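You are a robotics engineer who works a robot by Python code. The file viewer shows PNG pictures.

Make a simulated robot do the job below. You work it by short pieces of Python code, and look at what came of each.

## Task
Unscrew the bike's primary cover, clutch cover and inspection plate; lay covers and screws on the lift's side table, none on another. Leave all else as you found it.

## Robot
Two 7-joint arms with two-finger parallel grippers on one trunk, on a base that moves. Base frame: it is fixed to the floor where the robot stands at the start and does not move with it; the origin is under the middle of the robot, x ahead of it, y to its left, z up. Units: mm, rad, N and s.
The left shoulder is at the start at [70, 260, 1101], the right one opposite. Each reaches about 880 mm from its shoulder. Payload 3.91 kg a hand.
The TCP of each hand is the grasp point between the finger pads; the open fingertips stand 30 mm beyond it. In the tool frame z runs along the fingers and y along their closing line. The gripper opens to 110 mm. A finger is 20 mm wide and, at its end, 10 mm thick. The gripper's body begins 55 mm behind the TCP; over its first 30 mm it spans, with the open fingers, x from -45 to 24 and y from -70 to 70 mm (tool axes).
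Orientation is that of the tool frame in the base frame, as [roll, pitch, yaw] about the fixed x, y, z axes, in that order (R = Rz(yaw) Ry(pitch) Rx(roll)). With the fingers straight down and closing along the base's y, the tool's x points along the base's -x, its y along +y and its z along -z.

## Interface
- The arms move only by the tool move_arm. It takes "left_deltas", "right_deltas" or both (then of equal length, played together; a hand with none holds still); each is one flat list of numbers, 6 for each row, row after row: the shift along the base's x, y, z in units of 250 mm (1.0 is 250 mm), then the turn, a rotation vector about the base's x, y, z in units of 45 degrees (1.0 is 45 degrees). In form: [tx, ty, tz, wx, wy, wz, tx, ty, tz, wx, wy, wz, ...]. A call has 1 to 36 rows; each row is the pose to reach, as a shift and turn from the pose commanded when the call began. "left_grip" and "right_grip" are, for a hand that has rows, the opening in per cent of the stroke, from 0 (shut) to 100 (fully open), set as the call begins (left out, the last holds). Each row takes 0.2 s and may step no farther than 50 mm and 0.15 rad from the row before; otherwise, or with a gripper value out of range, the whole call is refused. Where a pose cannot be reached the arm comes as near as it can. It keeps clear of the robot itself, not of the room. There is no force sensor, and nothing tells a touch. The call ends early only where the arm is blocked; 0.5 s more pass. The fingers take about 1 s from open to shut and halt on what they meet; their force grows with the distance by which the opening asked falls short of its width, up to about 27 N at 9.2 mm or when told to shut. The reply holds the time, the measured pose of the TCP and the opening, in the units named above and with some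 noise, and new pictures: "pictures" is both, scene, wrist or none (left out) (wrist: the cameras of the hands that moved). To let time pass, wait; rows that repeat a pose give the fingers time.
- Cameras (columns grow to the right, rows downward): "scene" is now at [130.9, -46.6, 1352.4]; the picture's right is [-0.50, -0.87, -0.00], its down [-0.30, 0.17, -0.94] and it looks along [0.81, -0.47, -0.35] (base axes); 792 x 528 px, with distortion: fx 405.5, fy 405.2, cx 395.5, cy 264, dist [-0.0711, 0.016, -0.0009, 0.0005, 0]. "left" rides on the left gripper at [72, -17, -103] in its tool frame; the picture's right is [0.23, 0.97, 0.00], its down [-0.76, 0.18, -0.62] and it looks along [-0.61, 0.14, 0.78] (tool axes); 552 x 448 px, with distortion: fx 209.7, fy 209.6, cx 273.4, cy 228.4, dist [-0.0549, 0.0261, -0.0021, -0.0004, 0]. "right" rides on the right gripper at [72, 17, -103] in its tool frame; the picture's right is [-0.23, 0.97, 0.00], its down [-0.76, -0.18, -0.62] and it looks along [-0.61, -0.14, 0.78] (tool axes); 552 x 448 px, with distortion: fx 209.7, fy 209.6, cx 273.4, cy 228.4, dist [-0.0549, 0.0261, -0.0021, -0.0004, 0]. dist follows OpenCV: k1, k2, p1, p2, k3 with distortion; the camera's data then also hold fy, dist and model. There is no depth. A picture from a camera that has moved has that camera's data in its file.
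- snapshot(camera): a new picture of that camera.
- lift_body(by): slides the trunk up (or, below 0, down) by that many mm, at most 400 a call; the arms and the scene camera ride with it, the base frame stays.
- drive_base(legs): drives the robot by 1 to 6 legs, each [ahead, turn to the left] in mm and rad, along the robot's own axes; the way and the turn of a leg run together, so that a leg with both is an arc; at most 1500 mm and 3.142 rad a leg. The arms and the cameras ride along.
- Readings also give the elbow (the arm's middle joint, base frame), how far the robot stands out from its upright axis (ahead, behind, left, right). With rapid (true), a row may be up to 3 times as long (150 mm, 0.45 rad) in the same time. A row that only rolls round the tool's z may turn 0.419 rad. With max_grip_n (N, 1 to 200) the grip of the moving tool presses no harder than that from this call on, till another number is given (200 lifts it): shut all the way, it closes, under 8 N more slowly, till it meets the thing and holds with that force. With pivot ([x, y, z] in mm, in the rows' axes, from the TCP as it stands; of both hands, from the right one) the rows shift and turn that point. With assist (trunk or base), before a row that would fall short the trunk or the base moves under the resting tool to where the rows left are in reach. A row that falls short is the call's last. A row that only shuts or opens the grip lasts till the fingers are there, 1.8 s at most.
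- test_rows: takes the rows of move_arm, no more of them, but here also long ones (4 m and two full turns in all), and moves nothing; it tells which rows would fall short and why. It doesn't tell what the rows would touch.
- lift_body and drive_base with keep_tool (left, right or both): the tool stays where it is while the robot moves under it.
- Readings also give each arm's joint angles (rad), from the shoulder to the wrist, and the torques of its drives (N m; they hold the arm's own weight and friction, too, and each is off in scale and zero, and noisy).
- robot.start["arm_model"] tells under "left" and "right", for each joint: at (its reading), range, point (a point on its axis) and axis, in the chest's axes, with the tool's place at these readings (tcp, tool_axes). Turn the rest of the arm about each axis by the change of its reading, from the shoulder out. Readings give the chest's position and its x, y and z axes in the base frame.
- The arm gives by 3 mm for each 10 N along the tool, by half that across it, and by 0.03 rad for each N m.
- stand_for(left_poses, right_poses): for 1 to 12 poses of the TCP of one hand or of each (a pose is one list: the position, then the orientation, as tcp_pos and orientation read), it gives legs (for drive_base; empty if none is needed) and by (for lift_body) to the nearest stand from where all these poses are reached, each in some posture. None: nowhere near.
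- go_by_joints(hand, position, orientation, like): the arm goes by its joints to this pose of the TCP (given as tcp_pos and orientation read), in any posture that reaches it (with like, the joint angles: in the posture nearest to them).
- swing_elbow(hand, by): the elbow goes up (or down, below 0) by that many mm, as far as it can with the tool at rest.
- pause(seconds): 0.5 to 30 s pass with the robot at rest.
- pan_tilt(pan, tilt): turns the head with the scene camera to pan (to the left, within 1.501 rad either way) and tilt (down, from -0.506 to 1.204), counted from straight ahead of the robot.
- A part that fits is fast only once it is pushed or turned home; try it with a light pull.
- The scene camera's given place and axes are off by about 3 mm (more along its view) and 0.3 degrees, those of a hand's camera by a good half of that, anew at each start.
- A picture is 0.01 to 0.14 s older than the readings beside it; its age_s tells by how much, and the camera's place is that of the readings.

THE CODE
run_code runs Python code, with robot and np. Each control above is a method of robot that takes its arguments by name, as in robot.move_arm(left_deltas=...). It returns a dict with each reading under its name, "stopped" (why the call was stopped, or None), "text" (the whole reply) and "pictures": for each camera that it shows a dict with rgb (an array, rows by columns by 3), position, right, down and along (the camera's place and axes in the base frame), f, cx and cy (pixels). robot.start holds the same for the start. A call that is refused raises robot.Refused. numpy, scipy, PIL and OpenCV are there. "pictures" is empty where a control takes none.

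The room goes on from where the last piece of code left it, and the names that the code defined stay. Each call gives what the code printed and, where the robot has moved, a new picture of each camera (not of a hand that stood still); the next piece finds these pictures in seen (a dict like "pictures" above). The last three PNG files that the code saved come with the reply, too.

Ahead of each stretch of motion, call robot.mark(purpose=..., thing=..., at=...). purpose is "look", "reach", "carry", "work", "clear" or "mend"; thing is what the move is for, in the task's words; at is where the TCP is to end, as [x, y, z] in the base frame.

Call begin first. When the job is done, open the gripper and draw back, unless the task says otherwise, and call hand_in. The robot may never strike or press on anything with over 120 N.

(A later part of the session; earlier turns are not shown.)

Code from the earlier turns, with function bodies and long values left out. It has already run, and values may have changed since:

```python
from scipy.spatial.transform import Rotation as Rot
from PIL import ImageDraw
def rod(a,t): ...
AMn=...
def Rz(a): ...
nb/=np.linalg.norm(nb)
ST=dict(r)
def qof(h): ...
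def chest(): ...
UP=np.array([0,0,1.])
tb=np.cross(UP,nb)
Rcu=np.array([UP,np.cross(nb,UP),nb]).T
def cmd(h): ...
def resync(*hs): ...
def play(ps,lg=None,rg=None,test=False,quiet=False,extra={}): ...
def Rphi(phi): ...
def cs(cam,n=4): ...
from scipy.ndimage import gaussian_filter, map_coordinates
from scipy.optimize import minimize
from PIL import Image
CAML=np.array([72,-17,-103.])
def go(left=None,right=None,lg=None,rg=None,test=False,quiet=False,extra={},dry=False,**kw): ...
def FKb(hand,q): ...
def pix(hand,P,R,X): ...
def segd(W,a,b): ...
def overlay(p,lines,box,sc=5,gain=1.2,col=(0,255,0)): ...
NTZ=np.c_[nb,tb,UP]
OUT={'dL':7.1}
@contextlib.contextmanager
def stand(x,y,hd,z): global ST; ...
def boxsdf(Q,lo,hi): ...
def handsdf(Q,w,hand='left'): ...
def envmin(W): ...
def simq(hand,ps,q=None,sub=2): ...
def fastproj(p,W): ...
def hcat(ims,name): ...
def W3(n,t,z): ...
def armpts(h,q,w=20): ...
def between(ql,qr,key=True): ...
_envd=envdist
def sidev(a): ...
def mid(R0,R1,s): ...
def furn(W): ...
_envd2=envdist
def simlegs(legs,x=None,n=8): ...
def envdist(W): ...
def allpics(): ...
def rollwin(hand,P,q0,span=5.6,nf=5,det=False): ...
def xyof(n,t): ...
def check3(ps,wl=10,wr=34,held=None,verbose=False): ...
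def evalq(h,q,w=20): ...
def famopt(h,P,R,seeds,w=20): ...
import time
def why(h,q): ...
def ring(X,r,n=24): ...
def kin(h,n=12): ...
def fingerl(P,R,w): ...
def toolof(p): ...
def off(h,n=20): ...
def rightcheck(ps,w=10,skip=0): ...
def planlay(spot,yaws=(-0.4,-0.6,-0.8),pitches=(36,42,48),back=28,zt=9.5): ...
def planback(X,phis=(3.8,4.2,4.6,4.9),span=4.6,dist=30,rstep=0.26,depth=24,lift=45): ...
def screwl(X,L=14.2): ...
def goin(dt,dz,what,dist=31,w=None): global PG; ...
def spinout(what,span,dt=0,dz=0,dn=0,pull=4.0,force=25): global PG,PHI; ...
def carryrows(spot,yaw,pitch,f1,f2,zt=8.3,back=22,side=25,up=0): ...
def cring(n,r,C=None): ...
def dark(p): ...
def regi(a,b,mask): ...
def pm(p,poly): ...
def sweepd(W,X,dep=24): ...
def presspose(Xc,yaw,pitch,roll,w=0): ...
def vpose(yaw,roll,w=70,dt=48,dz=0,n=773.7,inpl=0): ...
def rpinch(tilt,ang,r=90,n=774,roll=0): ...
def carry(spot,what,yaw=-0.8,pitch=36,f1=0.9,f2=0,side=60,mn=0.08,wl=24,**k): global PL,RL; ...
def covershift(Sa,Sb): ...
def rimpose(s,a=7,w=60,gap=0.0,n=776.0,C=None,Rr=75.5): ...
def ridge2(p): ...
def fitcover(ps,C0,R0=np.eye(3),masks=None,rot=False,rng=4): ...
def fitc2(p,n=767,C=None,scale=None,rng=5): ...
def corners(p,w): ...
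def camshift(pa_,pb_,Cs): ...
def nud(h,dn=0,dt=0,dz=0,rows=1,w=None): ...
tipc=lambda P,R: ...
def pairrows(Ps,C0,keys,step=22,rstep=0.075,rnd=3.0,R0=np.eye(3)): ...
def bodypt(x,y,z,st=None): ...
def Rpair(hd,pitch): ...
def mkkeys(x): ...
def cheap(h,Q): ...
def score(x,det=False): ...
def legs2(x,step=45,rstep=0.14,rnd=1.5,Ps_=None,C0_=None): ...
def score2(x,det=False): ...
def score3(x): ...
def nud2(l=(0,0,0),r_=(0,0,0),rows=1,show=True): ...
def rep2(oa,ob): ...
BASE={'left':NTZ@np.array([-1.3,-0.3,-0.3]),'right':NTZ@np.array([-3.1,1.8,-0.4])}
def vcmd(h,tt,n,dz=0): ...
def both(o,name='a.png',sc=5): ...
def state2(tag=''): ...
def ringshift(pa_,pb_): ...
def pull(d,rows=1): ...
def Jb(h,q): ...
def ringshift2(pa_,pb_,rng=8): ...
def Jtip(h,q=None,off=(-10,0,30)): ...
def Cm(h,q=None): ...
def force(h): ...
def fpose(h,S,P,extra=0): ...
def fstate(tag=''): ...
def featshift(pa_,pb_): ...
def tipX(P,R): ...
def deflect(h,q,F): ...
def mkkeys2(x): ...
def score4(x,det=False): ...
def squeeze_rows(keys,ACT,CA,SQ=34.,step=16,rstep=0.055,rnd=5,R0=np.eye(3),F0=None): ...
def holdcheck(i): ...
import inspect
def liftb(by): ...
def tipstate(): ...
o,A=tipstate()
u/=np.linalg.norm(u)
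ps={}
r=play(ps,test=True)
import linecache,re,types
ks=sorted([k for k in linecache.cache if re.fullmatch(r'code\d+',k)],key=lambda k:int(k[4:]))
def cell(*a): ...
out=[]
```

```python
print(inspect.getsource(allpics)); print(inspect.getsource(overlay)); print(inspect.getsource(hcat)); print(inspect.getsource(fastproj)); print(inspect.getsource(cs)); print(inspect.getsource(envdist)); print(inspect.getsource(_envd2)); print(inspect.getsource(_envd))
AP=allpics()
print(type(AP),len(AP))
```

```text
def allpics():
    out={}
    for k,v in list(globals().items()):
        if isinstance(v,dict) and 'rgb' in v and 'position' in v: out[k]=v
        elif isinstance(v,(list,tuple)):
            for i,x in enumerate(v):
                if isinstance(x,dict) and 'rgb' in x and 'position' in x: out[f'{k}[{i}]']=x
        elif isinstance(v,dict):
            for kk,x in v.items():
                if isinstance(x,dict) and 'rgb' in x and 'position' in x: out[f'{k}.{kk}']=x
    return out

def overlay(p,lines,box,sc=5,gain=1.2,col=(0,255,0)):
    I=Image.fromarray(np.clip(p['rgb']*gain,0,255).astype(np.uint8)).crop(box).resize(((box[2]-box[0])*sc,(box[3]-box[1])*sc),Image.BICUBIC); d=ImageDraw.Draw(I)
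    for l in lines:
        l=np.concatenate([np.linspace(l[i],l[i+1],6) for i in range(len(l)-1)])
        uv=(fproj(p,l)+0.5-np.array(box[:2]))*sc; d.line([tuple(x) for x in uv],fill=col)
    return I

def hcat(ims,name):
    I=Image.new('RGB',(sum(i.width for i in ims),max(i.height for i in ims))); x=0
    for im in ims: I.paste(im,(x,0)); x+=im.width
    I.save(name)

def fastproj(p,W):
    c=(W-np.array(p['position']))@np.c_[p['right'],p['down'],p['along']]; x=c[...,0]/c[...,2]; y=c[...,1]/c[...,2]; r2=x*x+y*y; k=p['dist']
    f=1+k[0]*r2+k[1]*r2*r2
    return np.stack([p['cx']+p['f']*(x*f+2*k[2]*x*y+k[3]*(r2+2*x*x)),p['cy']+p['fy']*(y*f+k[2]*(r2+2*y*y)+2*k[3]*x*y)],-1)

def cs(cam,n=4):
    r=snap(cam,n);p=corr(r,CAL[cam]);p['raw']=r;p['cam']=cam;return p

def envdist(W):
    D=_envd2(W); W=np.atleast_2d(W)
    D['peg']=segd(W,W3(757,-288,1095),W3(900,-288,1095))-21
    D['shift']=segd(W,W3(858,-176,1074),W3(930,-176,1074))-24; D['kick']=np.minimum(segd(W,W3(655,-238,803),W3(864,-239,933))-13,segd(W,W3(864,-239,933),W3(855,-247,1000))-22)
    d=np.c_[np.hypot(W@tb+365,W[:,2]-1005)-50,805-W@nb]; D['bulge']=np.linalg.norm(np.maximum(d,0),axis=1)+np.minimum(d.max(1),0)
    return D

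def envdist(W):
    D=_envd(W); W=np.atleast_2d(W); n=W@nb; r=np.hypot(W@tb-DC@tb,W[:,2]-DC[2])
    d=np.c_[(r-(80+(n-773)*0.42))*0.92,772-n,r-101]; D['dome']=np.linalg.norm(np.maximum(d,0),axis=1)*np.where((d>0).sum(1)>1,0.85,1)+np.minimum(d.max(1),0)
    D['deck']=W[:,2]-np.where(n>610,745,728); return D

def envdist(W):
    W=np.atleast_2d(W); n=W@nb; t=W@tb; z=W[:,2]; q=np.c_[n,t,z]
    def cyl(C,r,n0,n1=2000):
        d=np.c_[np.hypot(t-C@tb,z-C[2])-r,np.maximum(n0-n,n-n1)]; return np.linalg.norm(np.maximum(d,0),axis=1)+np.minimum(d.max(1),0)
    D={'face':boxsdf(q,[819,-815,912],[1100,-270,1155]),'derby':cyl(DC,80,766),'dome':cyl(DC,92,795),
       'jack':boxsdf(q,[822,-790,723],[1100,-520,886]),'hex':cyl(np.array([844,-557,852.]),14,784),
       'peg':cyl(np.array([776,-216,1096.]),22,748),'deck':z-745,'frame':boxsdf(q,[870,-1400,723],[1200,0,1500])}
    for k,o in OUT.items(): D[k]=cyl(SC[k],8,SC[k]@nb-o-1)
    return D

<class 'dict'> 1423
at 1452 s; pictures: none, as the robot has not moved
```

```python
PC=W3(826,-493.7,1012.3); L=[]; seenid=set()
for k,p in AP.items():
    if id(p['rgb']) in seenid or 'dist' not in p: continue
    seenid.add(id(p['rgb']))
    C=np.array(p['position']); d=PC-C
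    if d@np.array(p['along'])<0.45*np.linalg.norm(d): continue
    uv=fastproj(p,np.array([PC,PC+tb,PC+UP])); H_,W_=p['rgb'].shape[:2]
    if not(20<uv[0,0]<W_-20 and 15<uv[0,1]<(H_-10 if W_>600 else 235)): continue
    s=np.linalg.svd(uv[1:]-uv[0],compute_uv=False); L.append((round(float(np.sqrt(s[0]*s[1])),2),k,uv[0].round().tolist(),((C-PC)@NTZ).round().tolist()))
L.sort(key=lambda x:-x[0]); last=None; sel=[]
for l in L:
    if all(np.linalg.norm(np.array(l[3])-s[3])>25 for s in sel): sel.append(l)
for l in sel[:24]: print(l)
def pview(p,X=PC,w=85,h=50,res=0.19,n=None,hi=200):
    A,B=np.meshgrid(-np.arange(-w,w,res),-np.arange(-h,h,res)); W=X+((X@nb if n is None else n)-X@nb)*nb+A[...,None]*tb+B[...,None]*UP
    uv=fastproj(p,W); im=np.asarray(p['rgb'],np.float32); a=np.stack([map_coordinates(im[...,c],[uv[...,1],uv[...,0]],order=3) for c in range(3)],-1)
    return Image.fromarray((np.clip(a/hi,0,1)**0.75*255).astype(np.uint8))
def grid(ims,nc,name,labels=None):
    w=max(i.width for i in ims); h=max(i.height for i in ims); I=Image.new('RGB',(w*nc,h*((len(ims)+nc-1)//nc)))
    for i,im in enumerate(ims):
        if labels: ImageDraw.Draw(im).text((4,4),str(labels[i]),fill=(255,255,0))
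        I.paste(im,(w*(i%nc),h*(i//nc)))
    I.save(name)
grid([pview(AP[l[1]],res=0.28) for l in sel[:12]],3,'a.png',[l[1]+str(l[3]) for l in sel[:12]])
```

```text
(1.29, 'g.CL1', [255.0, 130.0], [-63.0, 114.0, 2.0])
(1.16, 'LS[1]', [178.0, 49.0], [-62.0, 162.0, 24.0])
(1.09, 'g.pb', [45.0, 147.0], [-203.0, -181.0, 135.0])
(1.03, 'LK.right', [234.0, 28.0], [-323.0, -64.0, -10.0])
(0.93, 'pics.q', [229.0, 62.0], [-316.0, -42.0, -52.0])
(0.85, 'views.B1', [337.0, 20.0], [-410.0, -78.0, -66.0])
(0.81, 'g.pL2', [114.0, 200.0], [-149.0, 8.0, 224.0])
(0.81, 'pics.p', [209.0, 100.0], [-316.0, -47.0, -89.0])
(0.79, 'A2', [51.0, 180.0], [-235.0, -293.0, 46.0])
(0.7, 'g.p_', [207.0, 138.0], [-318.0, -27.0, -126.0])
(0.6, 'views.A1', [115.0, 170.0], [-313.0, -277.0, 73.0])
(0.6, 'AP.seen.right', [244.0, 170.0], [-325.0, 111.0, 94.0])
(0.59, 'S', [290.0, 262.0], [-553.0, 114.0, 331.0])
(0.59, 'g.V0', [307.0, 163.0], [-339.0, 7.0, 143.0])
(0.58, 'P5', [350.0, 185.0], [-646.0, 108.0, 242.0])
(0.58, 'g.L1b', [358.0, 136.0], [-81.0, 232.0, -54.0])
(0.57, 'Pb2', [65.0, 190.0], [-747.0, 405.0, 312.0])
(0.57, 'g.S0', [416.0, 261.0], [-529.0, 148.0, 334.0])
(0.56, 'B2', [356.0, 142.0], [-390.0, -151.0, -109.0])
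(0.56, 'AP.C1.right', [191.0, 141.0], [-390.0, -184.0, 32.0])
(0.55, 'P3', [371.0, 157.0], [-650.0, 113.0, 310.0])
(0.53, 'g.S3', [358.0, 237.0], [-611.0, 155.0, 332.0])
(0.51, 'g.V15', [297.0, 209.0], [-326.0, -195.0, 63.0])
(0.48, 'g.V1', [296.0, 197.0], [-323.0, -208.0, 105.0])
at 1452 s; pictures: a.png
```

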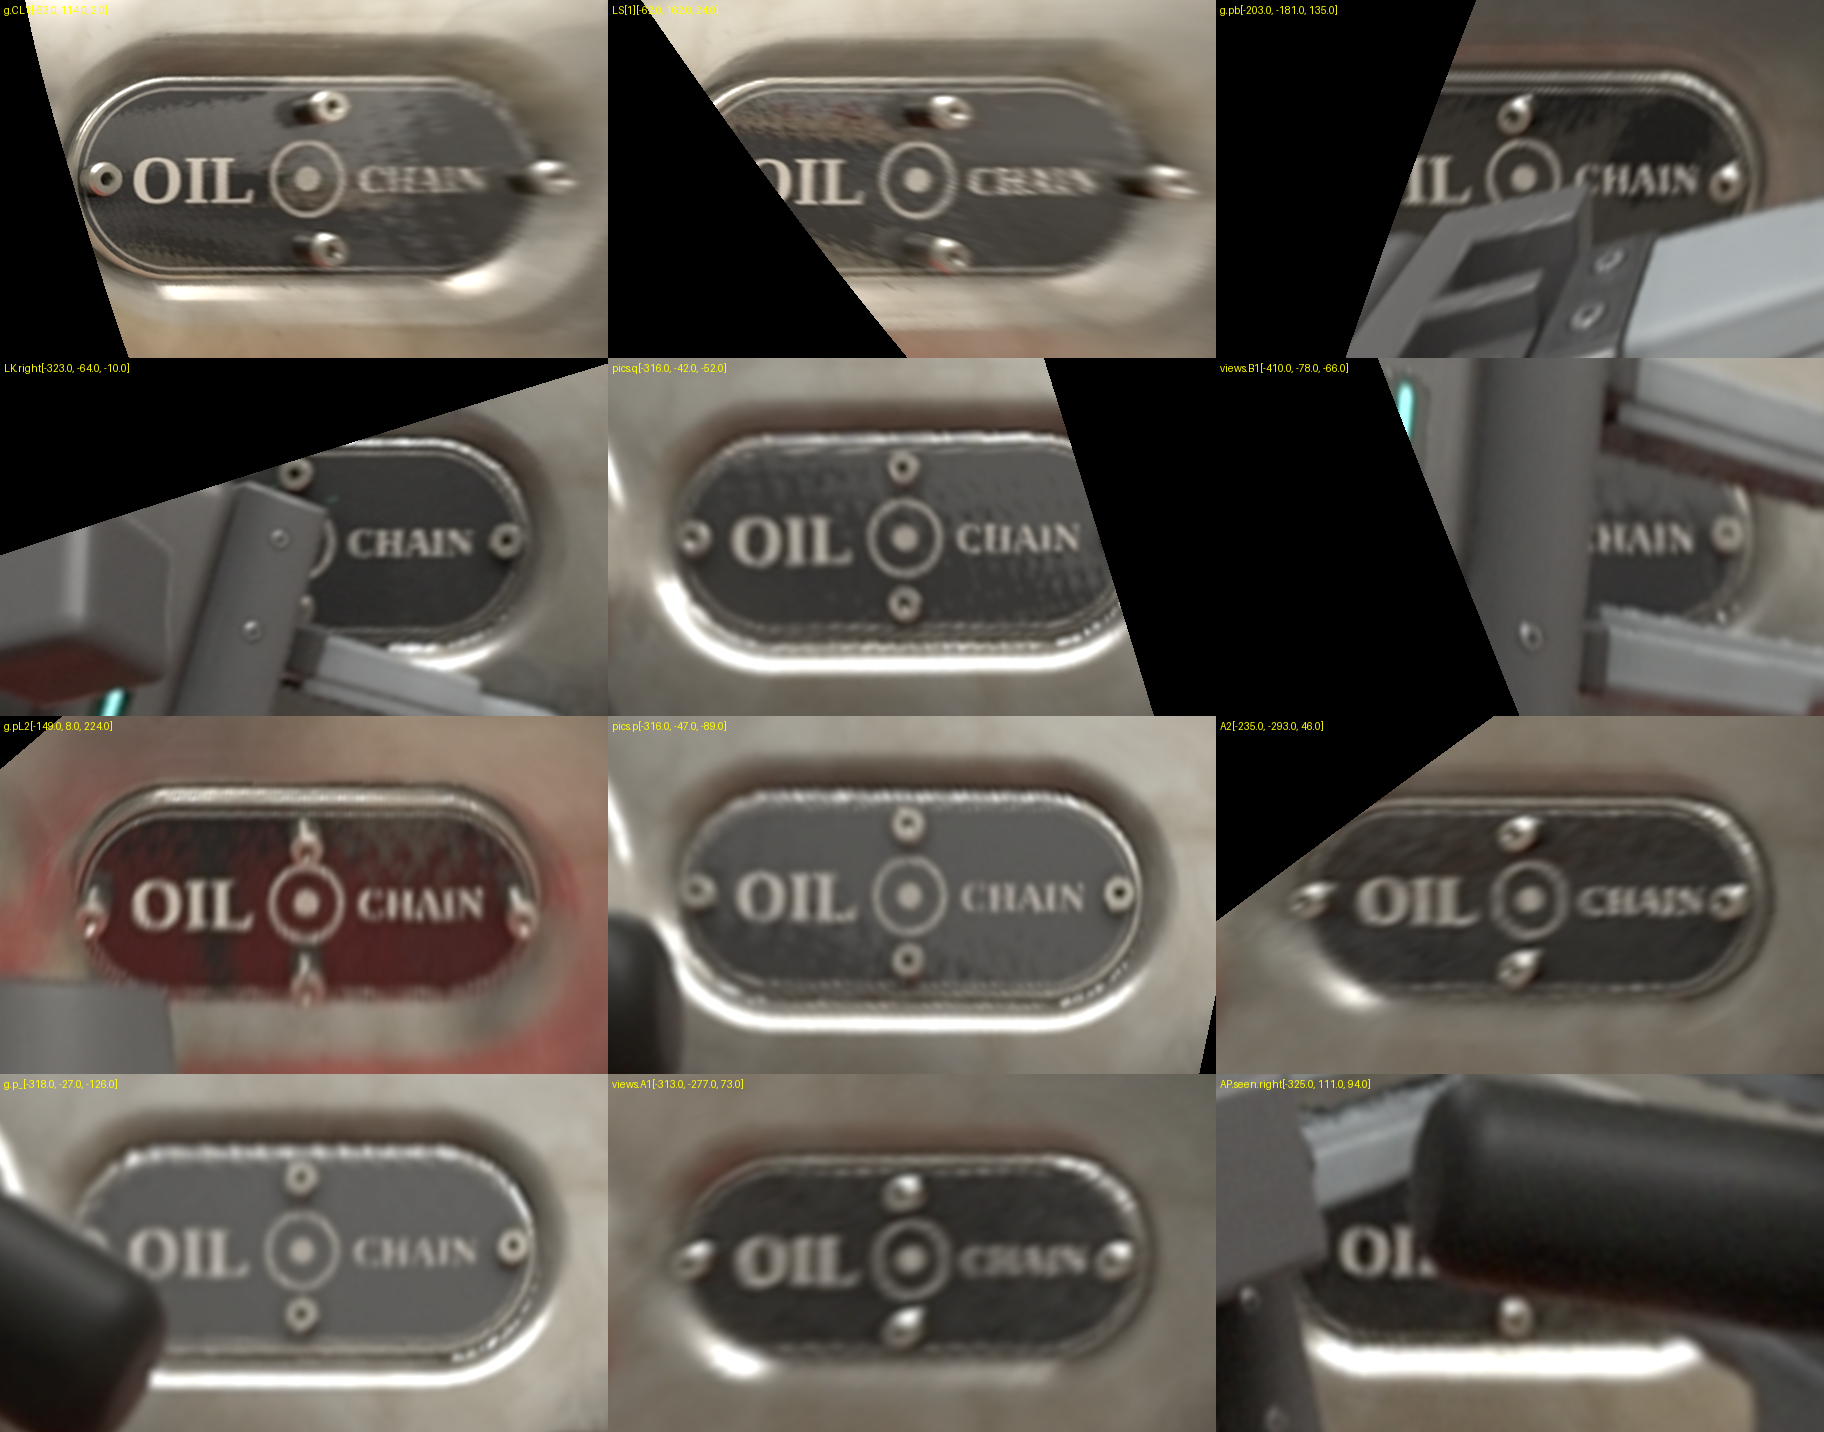

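```python
BK=np.array([870,-1110,735.]); L=[]; seenid=set()
for k,p in AP.items():
    if id(p['rgb']) in seenid or 'dist' not in p or k.startswith('AP.'): continue
    seenid.add(id(p['rgb']))
    C=np.array(p['position']); d=BK-C
    if d@np.array(p['along'])<0.55*np.linalg.norm(d): continue
    uv=fastproj(p,np.array([BK,BK+tb,BK+nb])); H_,W_=p['rgb'].shape[:2]
    if not(20<uv[0,0]<W_-20 and 15<uv[0,1]<(H_-10 if W_>600 else 260)): continue
    u,v=uv[0].astype(int); pa=np.asarray(p['rgb'],float)[max(0,v-25):v+25,max(0,u-25):u+25]; blue=((pa[...,2]-pa[...,0])>25).sum()
    if blue<8: continue
    s=np.linalg.svd(uv[1:]-uv[0],compute_uv=False); L.append((round(float(np.sqrt(s[0]*s[1])),2),k,uv[0].round().tolist(),((C-BK)@NTZ).round().tolist(),int(blue)))
L.sort(key=lambda x:-x[0]); sel=[]
for l in L:
    if all(np.linalg.norm(np.array(l[3])-s[3])>30 for s in sel): sel.append(l)
for l in sel[:12]: print(l)
def topview(p,X,w=150,h=150,res=0.5,hi=200):
    A,B=np.meshgrid(-np.arange(-w,w,res),-np.arange(-h,h,res)); W=X+A[...,None]*tb+B[...,None]*nb
    uv=fastproj(p,W); im=np.asarray(p['rgb'],np.float32); a=np.stack([map_coordinates(im[...,c],[uv[...,1],uv[...,0]],order=3) for c in range(3)],-1)
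    I=Image.fromarray((np.clip(a/hi,0,1)**0.75*255).astype(np.uint8)); d=ImageDraw.Draw(I)
    for k in range(-int(w)//20*20,int(w),20): d.line([((w+k)/res,0),((w+k)/res,8 if k else 25)],fill=(0,255,0))
    for k in range(-int(h)//20*20,int(h),20): d.line([(0,(h+k)/res),(8 if k else 25,(h+k)/res)],fill=(0,255,0))
    return I
print((BK@NTZ))
grid([topview(AP[l[1]],BK) for l in sel[:6]],3,'a.png',[l[1]+str(l[3]) for l in sel[:6]])
```

```text
(0.56, 'g.pT', [185.0, 17.0], [-350.0, 197.0, 187.0], 181)
(0.37, 'g.S0', [724.0, 349.0], [-461.0, 844.0, 611.0], 147)
(0.34, 'g.K1', [56.0, 136.0], [-272.0, 552.0, 211.0], 117)
(0.31, 'P3', [663.0, 248.0], [-582.0, 809.0, 587.0], 125)
(0.31, 'P6', [653.0, 278.0], [-578.0, 804.0, 518.0], 119)
(0.31, 'pics.G1', [97.0, 214.0], [-29.0, 619.0, 396.0], 84)
(0.3, 'S', [584.0, 299.0], [-485.0, 810.0, 608.0], 64)
(0.3, 'g.S3', [636.0, 302.0], [-543.0, 850.0, 610.0], 111)
(0.27, 'pics.L3', [259.0, 165.0], [-2.0, 522.0, 389.0], 64)
(0.25, 'g.S7', [627.0, 267.0], [-579.0, 999.0, 599.0], 74)
(0.25, 'g.pL2', [329.0, 84.0], [-81.0, 703.0, 501.0], 58)
(0.25, 'pics.L4', [259.0, 161.0], [-16.0, 553.0, 414.0], 55)
[  758.195 -1189.177   735.   ]
at 1452 s; pictures: a.png
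```

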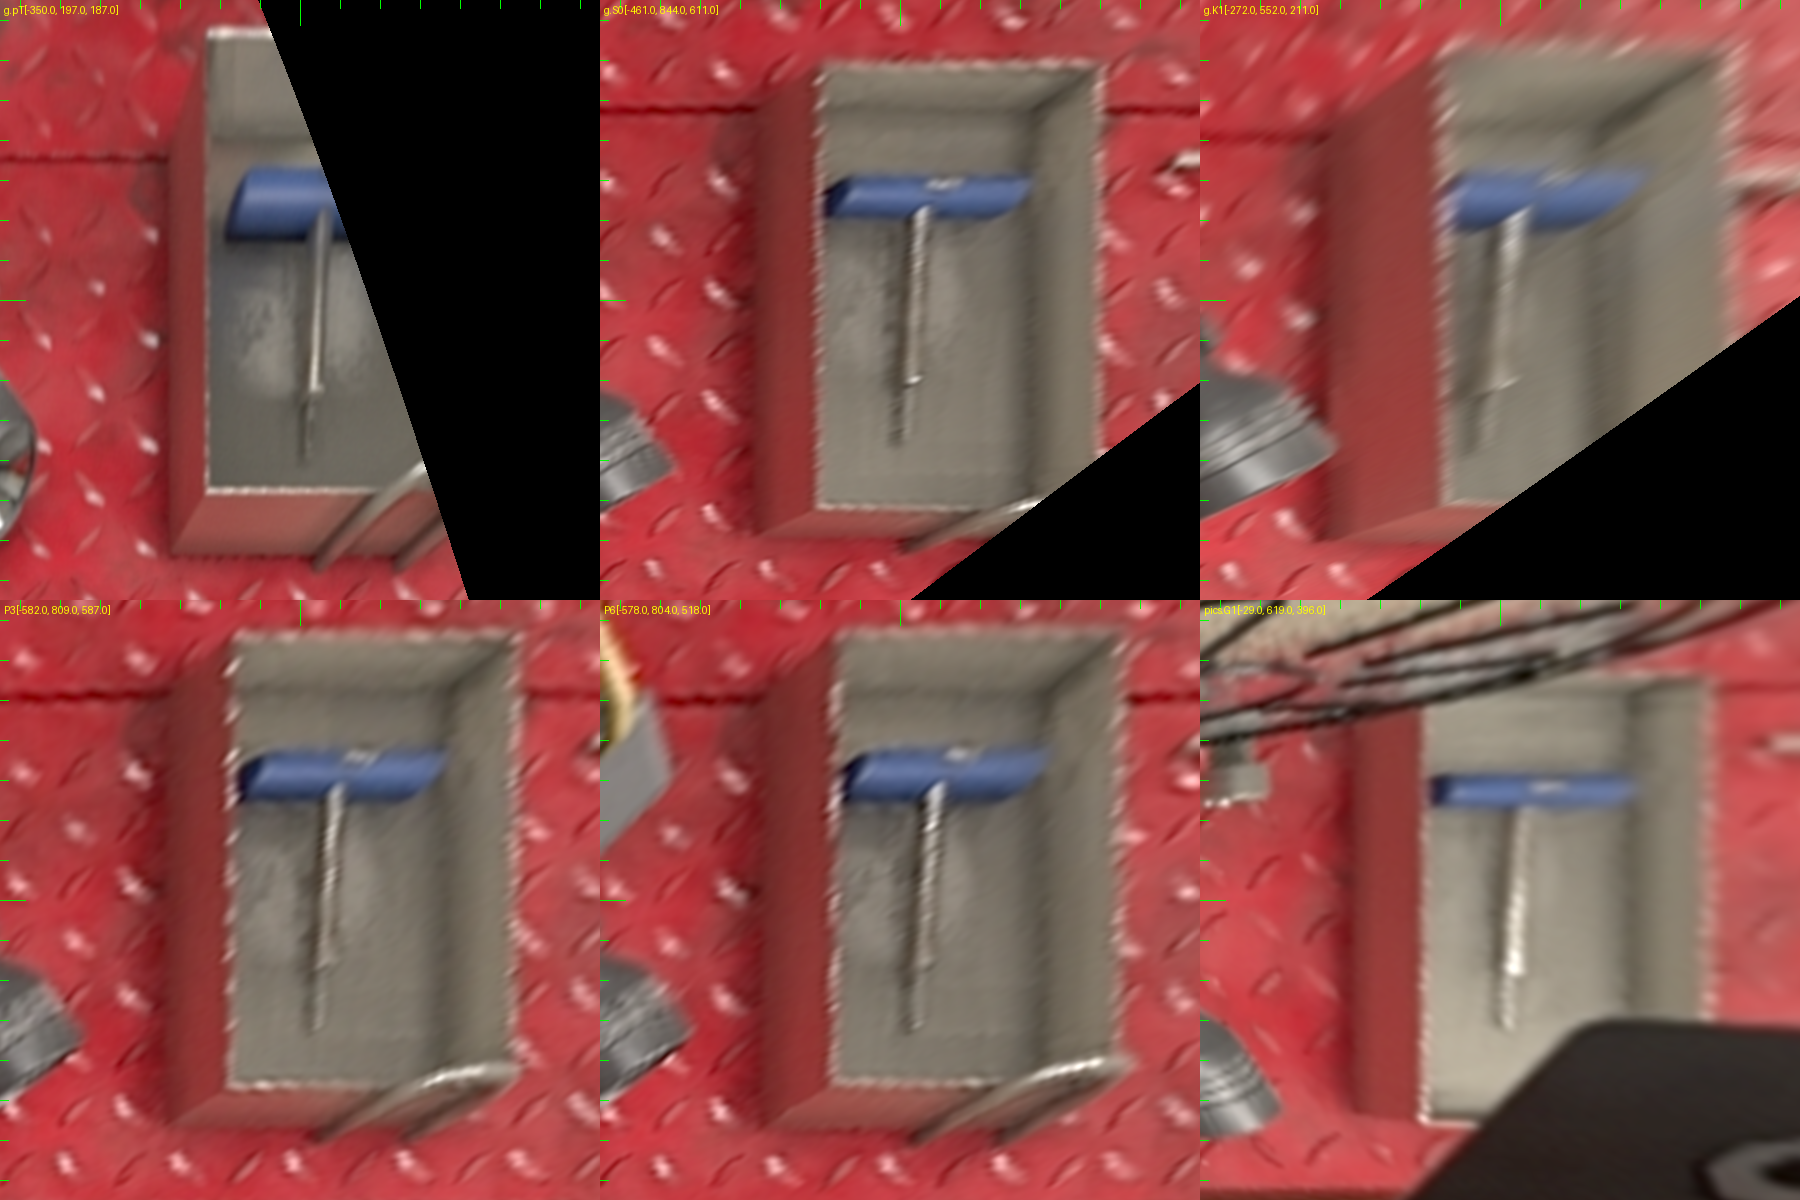

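```python
print((Rcu.T@NTZ).round(3)); print(OUT)
am=robot.start['arm_model']; print([(np.round(j['range'],2).tolist()) for j in am['left']['joints']] if 'joints' in am['left'] else am['left'].keys())
print(chest(), ST['robot x, y, heading'])
P,R,p=FKb('left',qof('left')); print(np.linalg.norm(np.diff(np.r_[p,[P]],axis=0),axis=1).round())
PLS={k:W3(822,*v) for k,v in dict(plL=(-434.8,1012.2),plR=(-552.3,1012.2),plT=(-493.7,1031.1),plB=(-493.8,993.6)).items()}
t0=time.time()
for (n_,t_) in ((100,-320),(160,-320),(100,-400),(160,-400),(220,-400)):
  for hd_ in (-0.1,-0.35,-0.6):
    for z_ in (1000,1150):
        with stand(*xyof(n_,t_),hd_,z_):
            print((n_,t_),hd_,z_,[rollwin('left',PLS[k]-nb*132,np.array([1.44,-0.17,-1.76,1.18,-0.31,-1.18,0.]),nf=3) for k in('plL','plR')])
print(time.time()-t0)
```

```text
[[ 0.  0.  1.]
 [-0. -1.  0.]
 [ 1.  0.  0.]]
{}
dict_keys(['at', 'range', 'point', 'axis', 'slides', 'tcp', 'tool_axes'])
(array([ 192.1, -345.7, 1054.9]), array([[ 0.612,  0.791,  0.   ],
       [-0.791,  0.612, -0.   ],
       [-0.   ,  0.   ,  1.   ]])) [190.8, -346.2, -0.913]
[ 72. 113. 267. 234.  78.  55. 135.]
(100, -320) -0.1 1000 [(-0.35, -3.55, -0.35, 93), (0.05, -3.55, 0.05, 157)]
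(100, -320) -0.1 1150 [(-0.01, -3.55, -0.01, 206), (0.07, -3.55, 0.07, 179)]
(100, -320) -0.35 1000 [(-9,), (-9,)]
(100, -320) -0.35 1150 [(-9,), (-9,)]
(100, -320) -0.6 1000 [(-9,), (-9,)]
(100, -320) -0.6 1150 [(-9,), (-9,)]
(160, -320) -0.1 1000 [(-9,), (-9,)]
(160, -320) -0.1 1150 [(-9,), (-0.21, -3.55, -0.21, 174)]
(160, -320) -0.35 1000 [(-9,), (-9,)]
(160, -320) -0.35 1150 [(-9,), (-9,)]
(160, -320) -0.6 1000 [(-9,), (-9,)]
(160, -320) -0.6 1150 [(-9,), (-9,)]
(100, -400) -0.1 1000 [(-0.54, -3.55, -0.54, 76), (-0.17, -3.55, -0.17, 97)]
(100, -400) -0.1 1150 [(-0.01, -3.55, -0.01, 232), (-0.0, -3.55, -0.0, 199)]
(100, -400) -0.35 1000 [(-9,), (-9,)]
(100, -400) -0.35 1150 [(-9,), (-9,)]
(100, -400) -0.6 1000 [(-9,), (-9,)]
(100, -400) -0.6 1150 [(-9,), (-9,)]
(160, -400) -0.1 1000 [(-9,), (-9,)]
(160, -400) -0.1 1150 [(-9,), (-9,)]
(160, -400) -0.35 1000 [(-9,), (-9,)]
(160, -400) -0.35 1150 [(-9,), (-9,)]
(160, -400) -0.6 1000 [(-9,), (-9,)]
(160, -400) -0.6 1150 [(-9,), (-9,)]
(220, -400) -0.1 1000 [(-9,), (-9,)]
(220, -400) -0.1 1150 [(-9,), (-9,)]
(220, -400) -0.35 1000 [(-9,), (-9,)]
(220, -400) -0.35 1150 [(-9,), (-9,)]
(220, -400) -0.6 1000 [(-9,), (-9,)]
(220, -400) -0.6 1150 [(-9,), (-9,)]
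3.0162248611450195
at 1452 s; pictures: none, as the robot has not moved
```

```python
print(AMn['left']['rg'].round(2).tolist(),AMn['right']['rg'].round(2).tolist())
print(am['left']['slides'])
t0=time.time()
for (n_,t_) in ((0,-320),(0,-420),(60,-400),(0,-520),(60,-320),(120,-400)):
  for hd_ in (0.45,0.25,0.05,-0.1):
    o_=[]
    for z_ in (1050,1200):
        with stand(*xyof(n_,t_),hd_,z_):
            o_.append([rollwin('left',PLS[k]-nb*132,np.array([1.44,-0.17,-1.76,1.18,-0.31,-1.18,0.]),nf=3)[:2] for k in('plL','plR')])
    print((n_,t_),hd_,o_)
print(time.time()-t0)
```

```text
[[-1.15, 2.97], [-0.4, 2.57], [-2.57, 2.57], [0.03, 2.51], [-1.47, 1.47], [-2.01, 2.01], [-3.0, 3.0]] [[-1.15, 2.97], [-0.4, 2.57], [-2.57, 2.57], [0.03, 2.51], [-1.47, 1.47], [-2.01, 2.01], [-3.0, 3.0]]
[False, False, False, False, False, False, False]
(0, -320) 0.45 [[(-9,), (-9,)], [(-9,), (-9,)]]
(0, -320) 0.25 [[(-0.15, -3.55), (-9,)], [(-0.21, -3.2), (-9,)]]
(0, -320) 0.05 [[(0.18, -3.2), (-0.34, -3.2)], [(0.12, -3.55), (-9,)]]
(0, -320) -0.1 [[(0.14, -3.55), (0.04, -3.2)], [(0.16, -3.2), (-0.03, -3.2)]]
(0, -420) 0.45 [[(-0.19, -3.55), (-9,)], [(-0.18, -3.2), (-9,)]]
(0, -420) 0.25 [[(0.13, -3.2), (-0.22, -2.85)], [(0.1, -3.55), (-9,)]]
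(0, -420) 0.05 [[(0.15, -3.2), (0.13, -3.55)], [(0.15, -2.85), (0.1, -3.55)]]
(0, -420) -0.1 [[(0.19, -3.55), (0.11, -3.55)], [(0.05, -3.2), (0.14, -3.2)]]
(60, -400) 0.45 [[(-0.09, -3.55), (-9,)], [(-0.08, -3.55), (-9,)]]
(60, -400) 0.25 [[(0.14, -3.2), (-0.16, -3.2)], [(0.07, -3.2), (-9,)]]
(60, -400) 0.05 [[(0.08, -3.55), (0.13, -3.55)], [(0.11, -3.2), (0.06, -3.2)]]
(60, -400) -0.1 [[(-0.07, -3.55), (0.07, -3.55)], [(0.07, -3.55), (0.13, -3.2)]]
(0, -520) 0.45 [[(-0.0, -3.55), (-0.24, -3.2)], [(0.03, -3.2), (-9,)]]
(0, -520) 0.25 [[(0.33, -3.2), (0.09, -3.2)], [(0.15, -3.55), (0.09, -3.55)]]
(0, -520) 0.05 [[(0.13, -3.55), (0.12, -3.2)], [(-0.06, -3.55), (0.17, -2.85)]]
(0, -520) -0.1 [[(0.19, -3.55), (0.22, -3.55)], [(-0.07, -3.2), (0.04, -3.55)]]
(60, -320) 0.45 [[(-9,), (-9,)], [(-9,), (-9,)]]
(60, -320) 0.25 [[(-0.03, -3.2), (-9,)], [(-0.04, -3.55), (-9,)]]
(60, -320) 0.05 [[(0.19, -3.55), (-0.14, -3.2)], [(0.13, -3.2), (-9,)]]
(60, -320) -0.1 [[(0.01, -3.55), (0.08, -3.55)], [(0.09, -3.2), (0.02, -3.55)]]
(120, -400) 0.45 [[(0.02, -3.55), (-9,)], [(-0.05, -3.55), (-9,)]]
(120, -400) 0.25 [[(0.06, -3.55), (-0.09, -3.2)], [(0.09, -3.2), (-9,)]]
(120, -400) 0.05 [[(-0.16, -3.55), (-0.01, -3.55)], [(0.01, -3.55), (0.03, -3.55)]]
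(120, -400) -0.1 [[(-9,), (-9,)], [(-9,), (-0.05, -3.55)]]
15.260238885879517
at 1452 s; pictures: none, as the robot has not moved
```

```python
LK_=135.; HZ=15.
def surf(w,hand):
    """dense surface points of a hand"""
    cy=-17 if hand=='left' else 17; p=[]
    def box(lo,hi,d=11):
        g=[np.linspace(a,b,max(2,int(np.ceil((b-a)/d))+1)) for a,b in zip(lo,hi)]; G=np.stack(np.meshgrid(*g,indexing='ij'),-1).reshape(-1,3)
        m=((np.abs(G-lo)<1e-6)|(np.abs(G-hi)<1e-6)).sum(1)>=1; return G[m]
    for s in(1,-1): p+=[box(np.array([-10,w/2,0.]),np.array([10,w/2+11,30.]),10)*[1,s,1],box(np.array([-11,w/2,-55.]),np.array([11,w/2+19,0.]),14)*[1,s,1]]
    p+=[box(np.array([-45,-70,-100.]),np.array([26,70,-55.]),16),box(np.array([20,cy-22,-138.]),np.array([93,cy+22,-88.]),16)]
    p.append(np.array([[50*np.cos(a),50*np.sin(a),z] for a in np.arange(14)*np.pi/7 for z in np.arange(-100,-225,-20)]))
    return np.concatenate(p)
SL=surf(8,'left'); SL24=surf(24,'left'); print(len(SL))
def sweepR(W,X,rise=0):
    """distance of points to everything the key hand sweeps while turning a screw whose top is at X"""
    z=(W-X)@nb+LK_-2.5+rise; r=np.hypot((W-X)@tb,W[:,2]-X[2]); Q=np.c_[r,z,0*r]
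    B=lambda r_,z0,z1:boxsdf(Q,[-1,z0,-1],[r_,z1,1])
    return np.min([B(45,HZ-9,HZ+9),B(30,-30,30),B(38,-90,0),B(84,-135,-55),B(102,-170,-88),B(58,-300,-85)],0)
def hold2(X,back,th,az,depth):
    th=np.radians(th); side=sidev(az); z=nb*np.cos(th)-side*np.sin(th); x=nb*np.sin(th)+side*np.cos(th); R=np.c_[x,np.cross(z,x),z]; return X-nb*back-z*depth,R
for k,X in PLS.items():
    for az in(-30,0,20,40,60,80):
        best=None
        for th in(50,55,60,65,70):
            for back in(45,50,55,60,65,70):
                P,R=hold2(X,back,th,az,20); W=SL@R.T+P; e=envmin(W).min(); s=min(sweepR(W,X).min(),sweepR(W,X,4).min())
                if best is None or min(e,s)>best[0]: best=(round(min(e,s),1),th,back,round(e),round(s))
        print(k,az,best,end=' | ')
    print()
```

```text
522
plL -30 (np.float64(10.9), 70, 65, 12, 11) | plL 0 (np.float64(10.9), 70, 65, 12, 11) | plL 20 (np.float64(2.1), 60, 65, 2, 4) | plL 40 (np.float64(-2.2), 50, 70, -2, -1) | plL 60 (np.float64(10.9), 70, 65, 12, 11) | plL 80 (np.float64(10.9), 70, 65, 12, 11) | 
plR -30 (np.float64(10.9), 70, 65, 12, 11) | plR 0 (np.float64(8.3), 65, 65, 9, 8) | plR 20 (np.float64(8.3), 65, 65, 9, 8) | plR 40 (np.float64(10.9), 70, 65, 12, 11) | plR 60 (np.float64(10.9), 70, 65, 12, 11) | plR 80 (np.float64(10.9), 70, 65, 12, 11) | 
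plT -30 (np.float64(8.3), 65, 65, 9, 8) | plT 0 (np.float64(8.3), 65, 65, 9, 8) | plT 20 (np.float64(8.3), 65, 65, 9, 8) | plT 40 (np.float64(10.9), 70, 65, 12, 11) | plT 60 (np.float64(10.9), 70, 65, 12, 11) | plT 80 (np.float64(10.9), 70, 65, 12, 11) | 
plB -30 (np.float64(10.9), 70, 65, 12, 11) | plB 0 (np.float64(8.3), 65, 65, 9, 8) | plB 20 (np.float64(8.3), 65, 65, 9, 8) | plB 40 (np.float64(8.3), 65, 65, 9, 8) | plB 60 (np.float64(10.9), 70, 65, 12, 11) | plB 80 (np.float64(10.9), 70, 65, 12, 11) |
at 1452 s; pictures: none, as the robot has not moved
```

```python
t0=time.time(); RES=[]
seedsL=[[1.44,-0.1,-1.76,1.18,-0.31,-1.18,0.],[1.8,0.4,-2.0,1.4,-0.8,0.3,1.5],[1.8,0.4,-1.6,1.4,0.5,0.5,-1.5]]
for (n_,t_) in ((120,-330),(160,-330),(160,-380),(210,-380),(120,-400)):
  for hd_ in (0.1,-0.05,-0.2,-0.35):
    for z_ in (1050,1150,1250):
        with stand(*xyof(n_,t_),hd_,z_):
            rw=[rollwin('right',PLS[k]-nb*132,np.array([1.9,0.6,-2.1,1.78,-0.3,-0.8,0.]),nf=2,span=5.6)[:2] for k in('plL','plR')]
            sr=min(r[0] for r in rw)
            if sr<0.15: continue
            o_={}
            for az in(-20,0,60,80):
                b=[famopt('left',*hold2(PLS[k],65,70,az,20),seedsL[:2]) for k in('plL','plR')]
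                o_[az]=min((x[0] if x else -9) for x in b)
            RES.append((min(sr,max(o_.values())),(n_,t_),hd_,z_,rw,o_))
RES.sort(key=lambda x:-x[0])
for r_ in RES[:14]: print(r_)
print(time.time()-t0)
```

```text
(0.27, (160, -330), -0.35, 1050, [(0.27, -1.1), (0.33, -1.45)], {-20: np.float64(0.25), 0: np.float64(0.3), 60: np.float64(0.34), 80: np.float64(0.39)})
(0.26, (120, -330), -0.2, 1050, [(0.26, -1.1), (0.29, -0.4)], {-20: np.float64(0.25), 0: np.float64(0.32), 60: np.float64(0.34), 80: np.float64(0.16)})
(0.22, (160, -380), -0.2, 1050, [(0.22, -1.45), (0.23, -1.8)], {-20: np.float64(0.25), 0: np.float64(0.31), 60: np.float64(0.34), 80: np.float64(0.36)})
(0.19, (120, -330), -0.05, 1050, [(0.27, -1.45), (0.19, -2.15)], {-20: np.float64(0.25), 0: np.float64(0.31), 60: np.float64(0.28), 80: -9})
(0.19, (160, -330), -0.2, 1050, [(0.29, -1.45), (0.19, -2.15)], {-20: np.float64(0.25), 0: np.float64(0.32), 60: np.float64(0.34), 80: np.float64(0.22)})
(0.18, (160, -380), -0.2, 1150, [(0.18, -1.8), (0.19, -2.5)], {-20: np.float64(0.25), 0: np.float64(0.32), 60: np.float64(0.34), 80: np.float64(0.39)})
(0.18, (120, -400), -0.05, 1050, [(0.18, -1.45), (0.21, -1.45)], {-20: np.float64(0.25), 0: np.float64(0.32), 60: np.float64(0.34), 80: np.float64(0.17)})
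25.31049346923828
at 1452 s; pictures: none, as the robot has not moved
```

```python
S2=(*xyof(160,-330),-0.35,1050)
SLw=surf(8,'left'); SLw=SLw[::2]
def keysdf(W,P,R):
    Q=(W-P)@R
    return np.minimum(segd(Q,np.array([-36,0,HZ]),np.array([36,0,HZ]))-10,segd(Q,np.array([0,0,HZ]),np.array([0,0,LK_]))-3.5)
def wc(v,X,ph,Rh,Ph,amax=38,det=False,w=24,kd=1.0):
    R=Rot.from_rotvec(v[3:]).as_matrix()@Rh; C=X+v[:3]*100; P=C-R@CAML; W=(SL24[::2] if w>10 else SLw)@R.T+P
    d=R.T@(X-C)
    if d@np.array([-0.61,0.14,0.78])<20: return 50
    uv=pix('left',P,R,np.array([X,X+tb,X+UP])); s=np.linalg.svd(uv[1:]-uv[0],compute_uv=False); u,v_=uv[0]
    ang=np.degrees(np.arccos((X-C)@nb/np.linalg.norm(X-C))); Rr=Rphi(ph); e=envmin(W).min(); hh=99
    for b in(0,18):
        Pr=X-nb*(LK_+b); hh=min(hh,handsdf((W-Pr)@Rr,18,'right').min(),keysdf(W,Pr,Rr).min())
    Pr=X-nb*LK_; seg=C+np.linspace(0.16,0.85,24)[:,None]*(X-C); los=min(handsdf((seg-P)@R,w,'left').min(),handsdf((seg-Pr)@Rr,18,'right').min(),keysdf(seg[:16],Pr,Rr).min())
    pen=max(0,12-e)+max(0,14-hh)+max(0,6-los)+max(0,ang-amax)+0.3*(max(0,28-v_)+max(0,40-u)+max(0,u-512))
    if det: return dict(mmpx=(1/s).round(2),uv=(round(u),round(v_)),ang=round(ang),env=round(e),hh=round(hh),los=round(los),turn=round(np.degrees(np.linalg.norm(v[3:]))),cam=((C-X)@NTZ).round(),tcp=((P-X)@NTZ).round(),z=(R[:,2]@NTZ).round(2),pen=round(pen,1)),P,R
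    return 1/s[1]+0.3/s[0]+0.05*pen+kd*(0.06*np.linalg.norm(v[3:])+0.0003*np.linalg.norm(P-Ph))
t0=time.time(); rng=np.random.default_rng(0); WP=[]
X=PLS['plT']; Ph,Rh=hold2(X,65,70,60,20)
for ph in(np.pi*2/3,np.pi,np.pi*4/3):
    c=[]
    for i in range(700):
        az=rng.uniform(-40,140); ds=rng.uniform(140,200); pol=np.radians(rng.uniform(28,40)); C=ds*(-nb*np.cos(pol)+sidev(az)*np.sin(pol))
        rv=Rot.random(random_state=rng).as_rotvec(); rv=rv/np.linalg.norm(rv)*rng.uniform(0.3,2.2); v=np.r_[C/100,rv]; c.append((wc(v,X,ph,Rh,Ph),v))
    c.sort(key=lambda x:x[0])
    for c0,v in c[:4]:
        for it in range(2): v=minimize(wc,v,args=(X,ph,Rh,Ph),method='Nelder-Mead',options=dict(maxfev=450,xatol=1e-3,fatol=1e-4,initial_simplex=np.r_[[v],v+0.1*np.eye(6)])).x
        WP.append((wc(v,X,ph,Rh,Ph),ph,v))
WP.sort(key=lambda x:x[0])
with stand(*S2):
    for c0,ph,v in WP:
        d,P,R=wc(v,X,ph,Rh,Ph,det=True); print(round(c0,2),round(ph,2),d,famopt('left',P,R,seedsL))
print(time.time()-t0)
```

```text
0.67 4.19 {'mmpx': array([0.2, 0.5]), 'uv': (509, 28), 'ang': 27, 'env': 29, 'hh': 14, 'los': 6, 'turn': 76, 'cam': array([-151.,    2.,   77.]), 'tcp': array([-103.,  -94.,    9.]), 'z': array([ 0.42, -0.25, -0.87]), 'pen': np.float64(0.0)} (np.float64(0.37), np.float64(0.37), 124, 391, array([ 2.33, -0.03, -2.06,  1.44, -1.06,  0.31,  1.86]))
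0.68 2.09 {'mmpx': array([0.23, 0.5 ]), 'uv': (470, 29), 'ang': 25, 'env': 16, 'hh': 14, 'los': 6, 'turn': 72, 'cam': array([-144.,  -28.,   62.]), 'tcp': array([-85., -89., -32.]), 'z': array([ 0.52,  0.12, -0.84]), 'pen': 0.0} (np.float64(0.06), np.float64(0.06), 100, 344, array([ 2.23, -0.34, -2.25,  1.09, -1.34,  0.45,  1.52]))
0.69 3.14 {'mmpx': array([0.2 , 0.52]), 'uv': (512, 28), 'ang': 32, 'env': 57, 'hh': 14, 'los': 6, 'turn': 81, 'cam': array([-145.,   39.,   81.]), 'tcp': array([-108.,  -77.,   45.]), 'z': array([ 0.33, -0.55, -0.77]), 'pen': np.float64(0.0)} (np.float64(0.6), np.float64(0.6), 118, 407, array([ 2.32,  0.25, -1.94,  1.68, -0.87,  0.15,  1.94]))
0.69 3.14 {'mmpx': array([0.28, 0.5 ]), 'uv': (128, 28), 'ang': 27, 'env': 50, 'hh': 14, 'los': 6, 'turn': 80, 'cam': array([-132.,   68.,    2.]), 'tcp': array([-84., -21., -74.]), 'z': array([ 0.58, -0.82, -0.04]), 'pen': np.float64(0.0)} (np.float64(0.37), np.float64(0.37), 59, 128, array([ 1.59,  0.63, -2.06,  2.15,  0.69, -0.93, -1.99]))
0.72 2.09 {'mmpx': array([0.2 , 0.51]), 'uv': (40, 28), 'ang': 27, 'env': 30, 'hh': 14, 'los': 6, 'turn': 107, 'cam': array([-151.,   76.,    1.]), 'tcp': array([ -86.,   42., -102.]), 'z': array([ 0.48, -0.76, -0.44]), 'pen': np.float64(0.0)} (np.float64(0.28), np.float64(0.28), 55, 167, array([ 1.29,  0.76, -1.1 ,  2.23, -0.99, -0.75, -1.83]))
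0.72 4.19 {'mmpx': array([0.2 , 0.51]), 'uv': (40, 28), 'ang': 28, 'env': 42, 'hh': 14, 'los': 6, 'turn': 104, 'cam': array([-150.,   56.,  -55.]), 'tcp': array([ -81.,  -37., -107.]), 'z': array([ 0.49, -0.85,  0.19]), 'pen': np.float64(0.0)} (np.float64(0.25), np.float64(0.3), 31, 37, array([ 1.48,  0.51, -2.25,  1.95,  1.17, -0.61, -2.55]))
0.73 2.09 {'mmpx': array([0.22, 0.53]), 'uv': (485, 28), 'ang': 31, 'env': 47, 'hh': 14, 'los': 6, 'turn': 106, 'cam': array([-140.,   60.,   57.]), 'tcp': array([-84., -49.,  90.]), 'z': array([ 0.44, -0.83, -0.36]), 'pen': np.float64(0.0)} (np.float64(0.55), np.float64(0.55), 66, 373, array([ 2.2 ,  0.55, -1.84,  1.96, -0.6 , -0.37,  2.13]))
0.73 4.19 {'mmpx': array([0.31, 0.52]), 'uv': (180, 28), 'ang': 28, 'env': 19, 'hh': 16, 'los': 6, 'turn': 87, 'cam': array([-122.,   65.,    9.]), 'tcp': array([-53.,  16., -85.]), 'z': array([ 0.69, -0.68, -0.23]), 'pen': np.float64(0.0)} (np.float64(0.34), np.float64(0.34), 72, 150, array([ 1.26,  0.71, -1.27,  2.17, -0.45, -1.1 , -1.84]))
0.74 4.19 {'mmpx': array([0.22, 0.54]), 'uv': (483, 28), 'ang': 34, 'env': 44, 'hh': 14, 'los': 6, 'turn': 96, 'cam': array([-135.,   56.,   70.]), 'tcp': array([-87., -61.,  77.]), 'z': array([ 0.38, -0.76, -0.53]), 'pen': np.float64(0.0)} (np.float64(0.67), np.float64(0.67), 85, 394, array([ 2.26,  0.46, -1.87,  1.84, -0.7 , -0.14,  2.07]))
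0.74 3.14 {'mmpx': array([0.29, 0.55]), 'uv': (397, 29), 'ang': 35, 'env': 12, 'hh': 14, 'los': 6, 'turn': 68, 'cam': array([-118.,  -26.,   78.]), 'tcp': array([-64., -84., -21.]), 'z': array([ 0.53,  0.14, -0.83]), 'pen': np.float64(0.0)} (np.float64(0.06), np.float64(0.06), 91, 353, array([ 2.21, -0.34, -2.27,  0.98, -1.39,  0.45,  1.3 ]))
0.74 2.09 {'mmpx': array([0.2 , 0.54]), 'uv': (511, 32), 'ang': 33, 'env': 46, 'hh': 15, 'los': 6, 'turn': 102, 'cam': array([-142.,   55.,   76.]), 'tcp': array([-91., -60.,  88.]), 'z': array([ 0.35, -0.79, -0.5 ]), 'pen': np.float64(0.0)} (np.float64(0.67), np.float64(0.67), 83, 399, array([ 2.24,  0.49, -1.83,  1.85, -0.68, -0.13,  2.15]))
0.76 3.14 {'mmpx': array([0.26, 0.5 ]), 'uv': (40, 28), 'ang': 32, 'env': 12, 'hh': 15, 'los': 8, 'turn': 130, 'cam': array([-155.,   44.,   88.]), 'tcp': array([-39.,  36., 140.]), 'z': array([ 0.95,  0.29, -0.09]), 'pen': 0.0} None
18.669022798538208
at 1452 s; pictures: none, as the robot has not moved
```

```python
def pickpose(H,Kz,s=30,lean=20,cross=0,depth=25):
    up=UP-Kz*(UP@Kz); up/=np.linalg.norm(up); up=rod(Kz,np.radians(cross))@up; a=np.radians(lean)
    z=-np.cos(a)*up-np.sin(a)*Kz; x=np.cos(a)*Kz-np.sin(a)*up; R=np.c_[x,np.cross(z,x),z]; return H+Kz*s-z*depth,R
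BH=W3(812,-1200,729); BKz=-nb*np.cos(0.058)-UP*np.sin(0.058)
print('z for cross +10',(pickpose(BH,BKz,cross=10)[1][:,2]@NTZ).round(2))
seedsR=[qof('right'),[1.5,0.6,-1.6,0.8,-0.3,0.5,2.0],[1.5,0.6,-1.6,0.8,-0.3,0.5,-2.0]]
for (n_,t_,hd_) in ((240,-415,0.0),(260,-420,0.0),(260,-420,-0.15),(220,-420,0.15),(240,-430,-0.1),(200,-420,0.0)):
    for z_ in (1050,):
        with stand(*xyof(n_,t_),hd_,z_):
            for lean,cr in((15,0),(20,10),(28,10)):
                print((n_,t_,hd_),z_,lean,cr,famopt('right',*pickpose(BH,BKz,lean=lean,cross=cr),seedsR))
```

```text
z for cross +10 [ 0.4  -0.16 -0.9 ]
(240, -415, 0.0) 1050 15 0 None
(240, -415, 0.0) 1050 20 10 (np.float64(0.61), np.float64(0.61), 111, 106, array([ 1.55,  1.  , -1.95,  0.66, -0.86,  0.27,  1.28]))
(240, -415, 0.0) 1050 28 10 (np.float64(0.62), np.float64(0.64), 101, 93, array([ 1.54,  1.13, -1.93,  0.88, -0.67,  0.21,  1.35]))
(260, -420, 0.0) 1050 15 0 (np.float64(0.23), np.float64(0.23), 93, 116, array([ 1.51,  0.82, -2.34,  0.26, -0.82,  0.87,  1.38]))
(260, -420, 0.0) 1050 20 10 (np.float64(0.61), np.float64(0.61), 110, 106, array([ 1.58,  1.09, -1.93,  0.84, -0.86,  0.18,  1.32]))
(260, -420, 0.0) 1050 28 10 (np.float64(0.62), np.float64(0.69), 101, 93, array([ 1.53,  1.21, -1.88,  1.  , -0.69,  0.14,  1.35]))
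(260, -420, -0.15) 1050 15 0 None
(260, -420, -0.15) 1050 20 10 (np.float64(0.54), np.float64(0.54), 110, 106, array([ 1.56,  0.77, -2.03,  0.59, -0.82,  0.34,  1.33]))
(260, -420, -0.15) 1050 28 10 (np.float64(0.62), np.float64(0.7), 101, 93, array([ 1.51,  0.92, -1.86,  0.8 , -0.71,  0.2 ,  1.32]))
(220, -420, 0.15) 1050 15 0 (np.float64(0.12), np.float64(0.12), 93, 116, array([ 1.47,  0.96, -2.44,  0.23, -0.66,  0.98,  1.54]))
(220, -420, 0.15) 1050 20 10 (np.float64(0.6), np.float64(0.6), 111, 106, array([ 1.55,  1.22, -1.9 ,  0.76, -0.87,  0.22,  1.27]))
(220, -420, 0.15) 1050 28 10 (np.float64(0.62), np.float64(0.65), 101, 93, array([ 1.54,  1.34, -1.92,  0.94, -0.67,  0.19,  1.35]))
(240, -430, -0.1) 1050 15 0 None
(240, -430, -0.1) 1050 20 10 (np.float64(0.57), np.float64(0.57), 111, 106, array([ 1.55,  0.82, -1.97,  0.6 , -0.85,  0.29,  1.32]))
(240, -430, -0.1) 1050 28 10 (np.float64(0.62), np.float64(0.63), 101, 93, array([ 1.54,  0.97, -1.93,  0.84, -0.68,  0.2 ,  1.38]))
(200, -420, 0.0) 1050 15 0 None
(200, -420, 0.0) 1050 20 10 (np.float64(0.31), np.float64(0.31), 111, 106, array([ 1.52,  0.78, -2.23,  0.34, -0.72,  0.57,  1.43]))
(200, -420, 0.0) 1050 28 10 (np.float64(0.61), np.float64(0.61), 101, 93, array([ 1.51,  0.98, -1.95,  0.65, -0.67,  0.31,  1.35]))
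at 1452 s; pictures: none, as the robot has not moved
```

```python
resync('left','right')
def bpose(v,zdir,xdir,x=None):
    x=ST['robot x, y, heading'] if x is None else x; B=Rz(x[2]); z=np.array(zdir,float); z/=np.linalg.norm(z); xx=np.array(xdir,float); xx-=z*(xx@z); xx/=np.linalg.norm(xx)
    return B@np.array(v,float)+[x[0],x[1],0],B@np.c_[xx,np.cross(z,xx),z]
Pl,Rl=cmd('left'); Pr,Rr=cmd('right'); x0=ST['robot x, y, heading']; B0=Rz(x0[2])
print('left body',(B0.T@(Pl-[x0[0],x0[1],0])).round(),(B0.T@Rl).T.round(2).tolist()); print('right body',(B0.T@(Pr-[x0[0],x0[1],0])).round(),(B0.T@Rr).T.round(2).tolist())
legs=[[105,0.913]]; XS=simlegs(legs,n=10); print((np.r_[XS[-1][:2],0]@NTZ).round(),XS[-1][2])
Pp,Rp=pickpose(BH,BKz,lean=20,cross=7,depth=28)
for v,zd,xd in (([400,60,960],[0.25,-1,-0.2],[0.6,0,-0.8]),([400,60,960],[0.25,-1,-0.3],[1,0,-0.2]),([420,40,940],[0.3,-1,-0.4],[1,0,0])):
    PLr,RLr=bpose(v,zd,xd)
    ps=go(left=[(Pl+UP*70-B0[:,0]*40+B0[:,1]*30,mid(Rl,RLr,0.25)),(PLr,RLr)],right=[(W3(440,-1010,865),mid(Rr,Rp,0.4))],dry=True)
    m=check3(ps,wl=60,wr=60); ql,qr=check3.Q['left'][-1],check3.Q['right'][-1]; out=[]
    for x in XS:
        with stand(x[0],x[1],x[2],chest()[0][2]):
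            qr=simq('right',[ps['right'][-1]],qr)[-1]; A_,a_=armpts('left',ql,24); out.append([*evalq('right',qr),min((envmin(A_)-a_).min(),(furn(A_)-a_).min()),between(ql,qr)[0]])
    print(np.array(out).min(0).round(2),qr.round(2))
```

```text
left body [636.  28. 816.] [[0.26, 0.96, -0.12], [0.97, -0.26, 0.0], [-0.03, -0.12, -0.99]]
right body [ 590. -135.  816.] [[-0.22, -0.97, -0.08], [-0.97, 0.22, 0.0], [0.02, 0.08, -1.0]]
[ 243. -416.    0.] 1.3877787807814457e-16
rows 11 {'arms': 85.0, 'envL': 78.0, 'envR': 61.0, 'forearms': -42.0, 'furn': 167.0, 'mgL': 0.04, 'mgR': 0.24} qL [ 1.25  0.92 -1.34  2.48 -0.3  -0.23  0.82] qR [ 1.82  0.05 -2.02  0.84 -1.17  0.5   1.23]
[ -0.44 204.   206.   -47.86 218.  ] [ 2.23  1.87 -1.66  2.29 -1.91  0.12  1.67]
rows 12 {'arms': 80.0, 'envL': 75.0, 'envR': 61.0, 'forearms': -45.0, 'furn': 203.0, 'mgL': 0.03, 'mgR': 0.24} qL [ 1.43  0.91 -1.47  2.48 -0.34 -0.25  0.13] qR [ 1.82  0.05 -2.02  0.84 -1.17  0.5   1.23]
[ -0.44 203.97 205.97 -51.59 224.  ] [ 2.23  1.87 -1.66  2.29 -1.91  0.12  1.67]
rows 13 {'arms': 78.0, 'envL': 73.0, 'envR': 60.0, 'forearms': -37.0, 'furn': 202.0, 'mgL': 0.09, 'mgR': 0.24} qL [ 1.49  0.81 -1.54  2.42 -0.39 -0.33 -0.04] qR [ 1.82  0.05 -2.02  0.84 -1.17  0.5   1.23]
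[ -0.44 203.94 205.94 -49.05 197.  ] [ 2.23  1.87 -1.66  2.29 -1.91  0.12  1.67]
at 1452 s; pictures: none, as the robot has not moved
```

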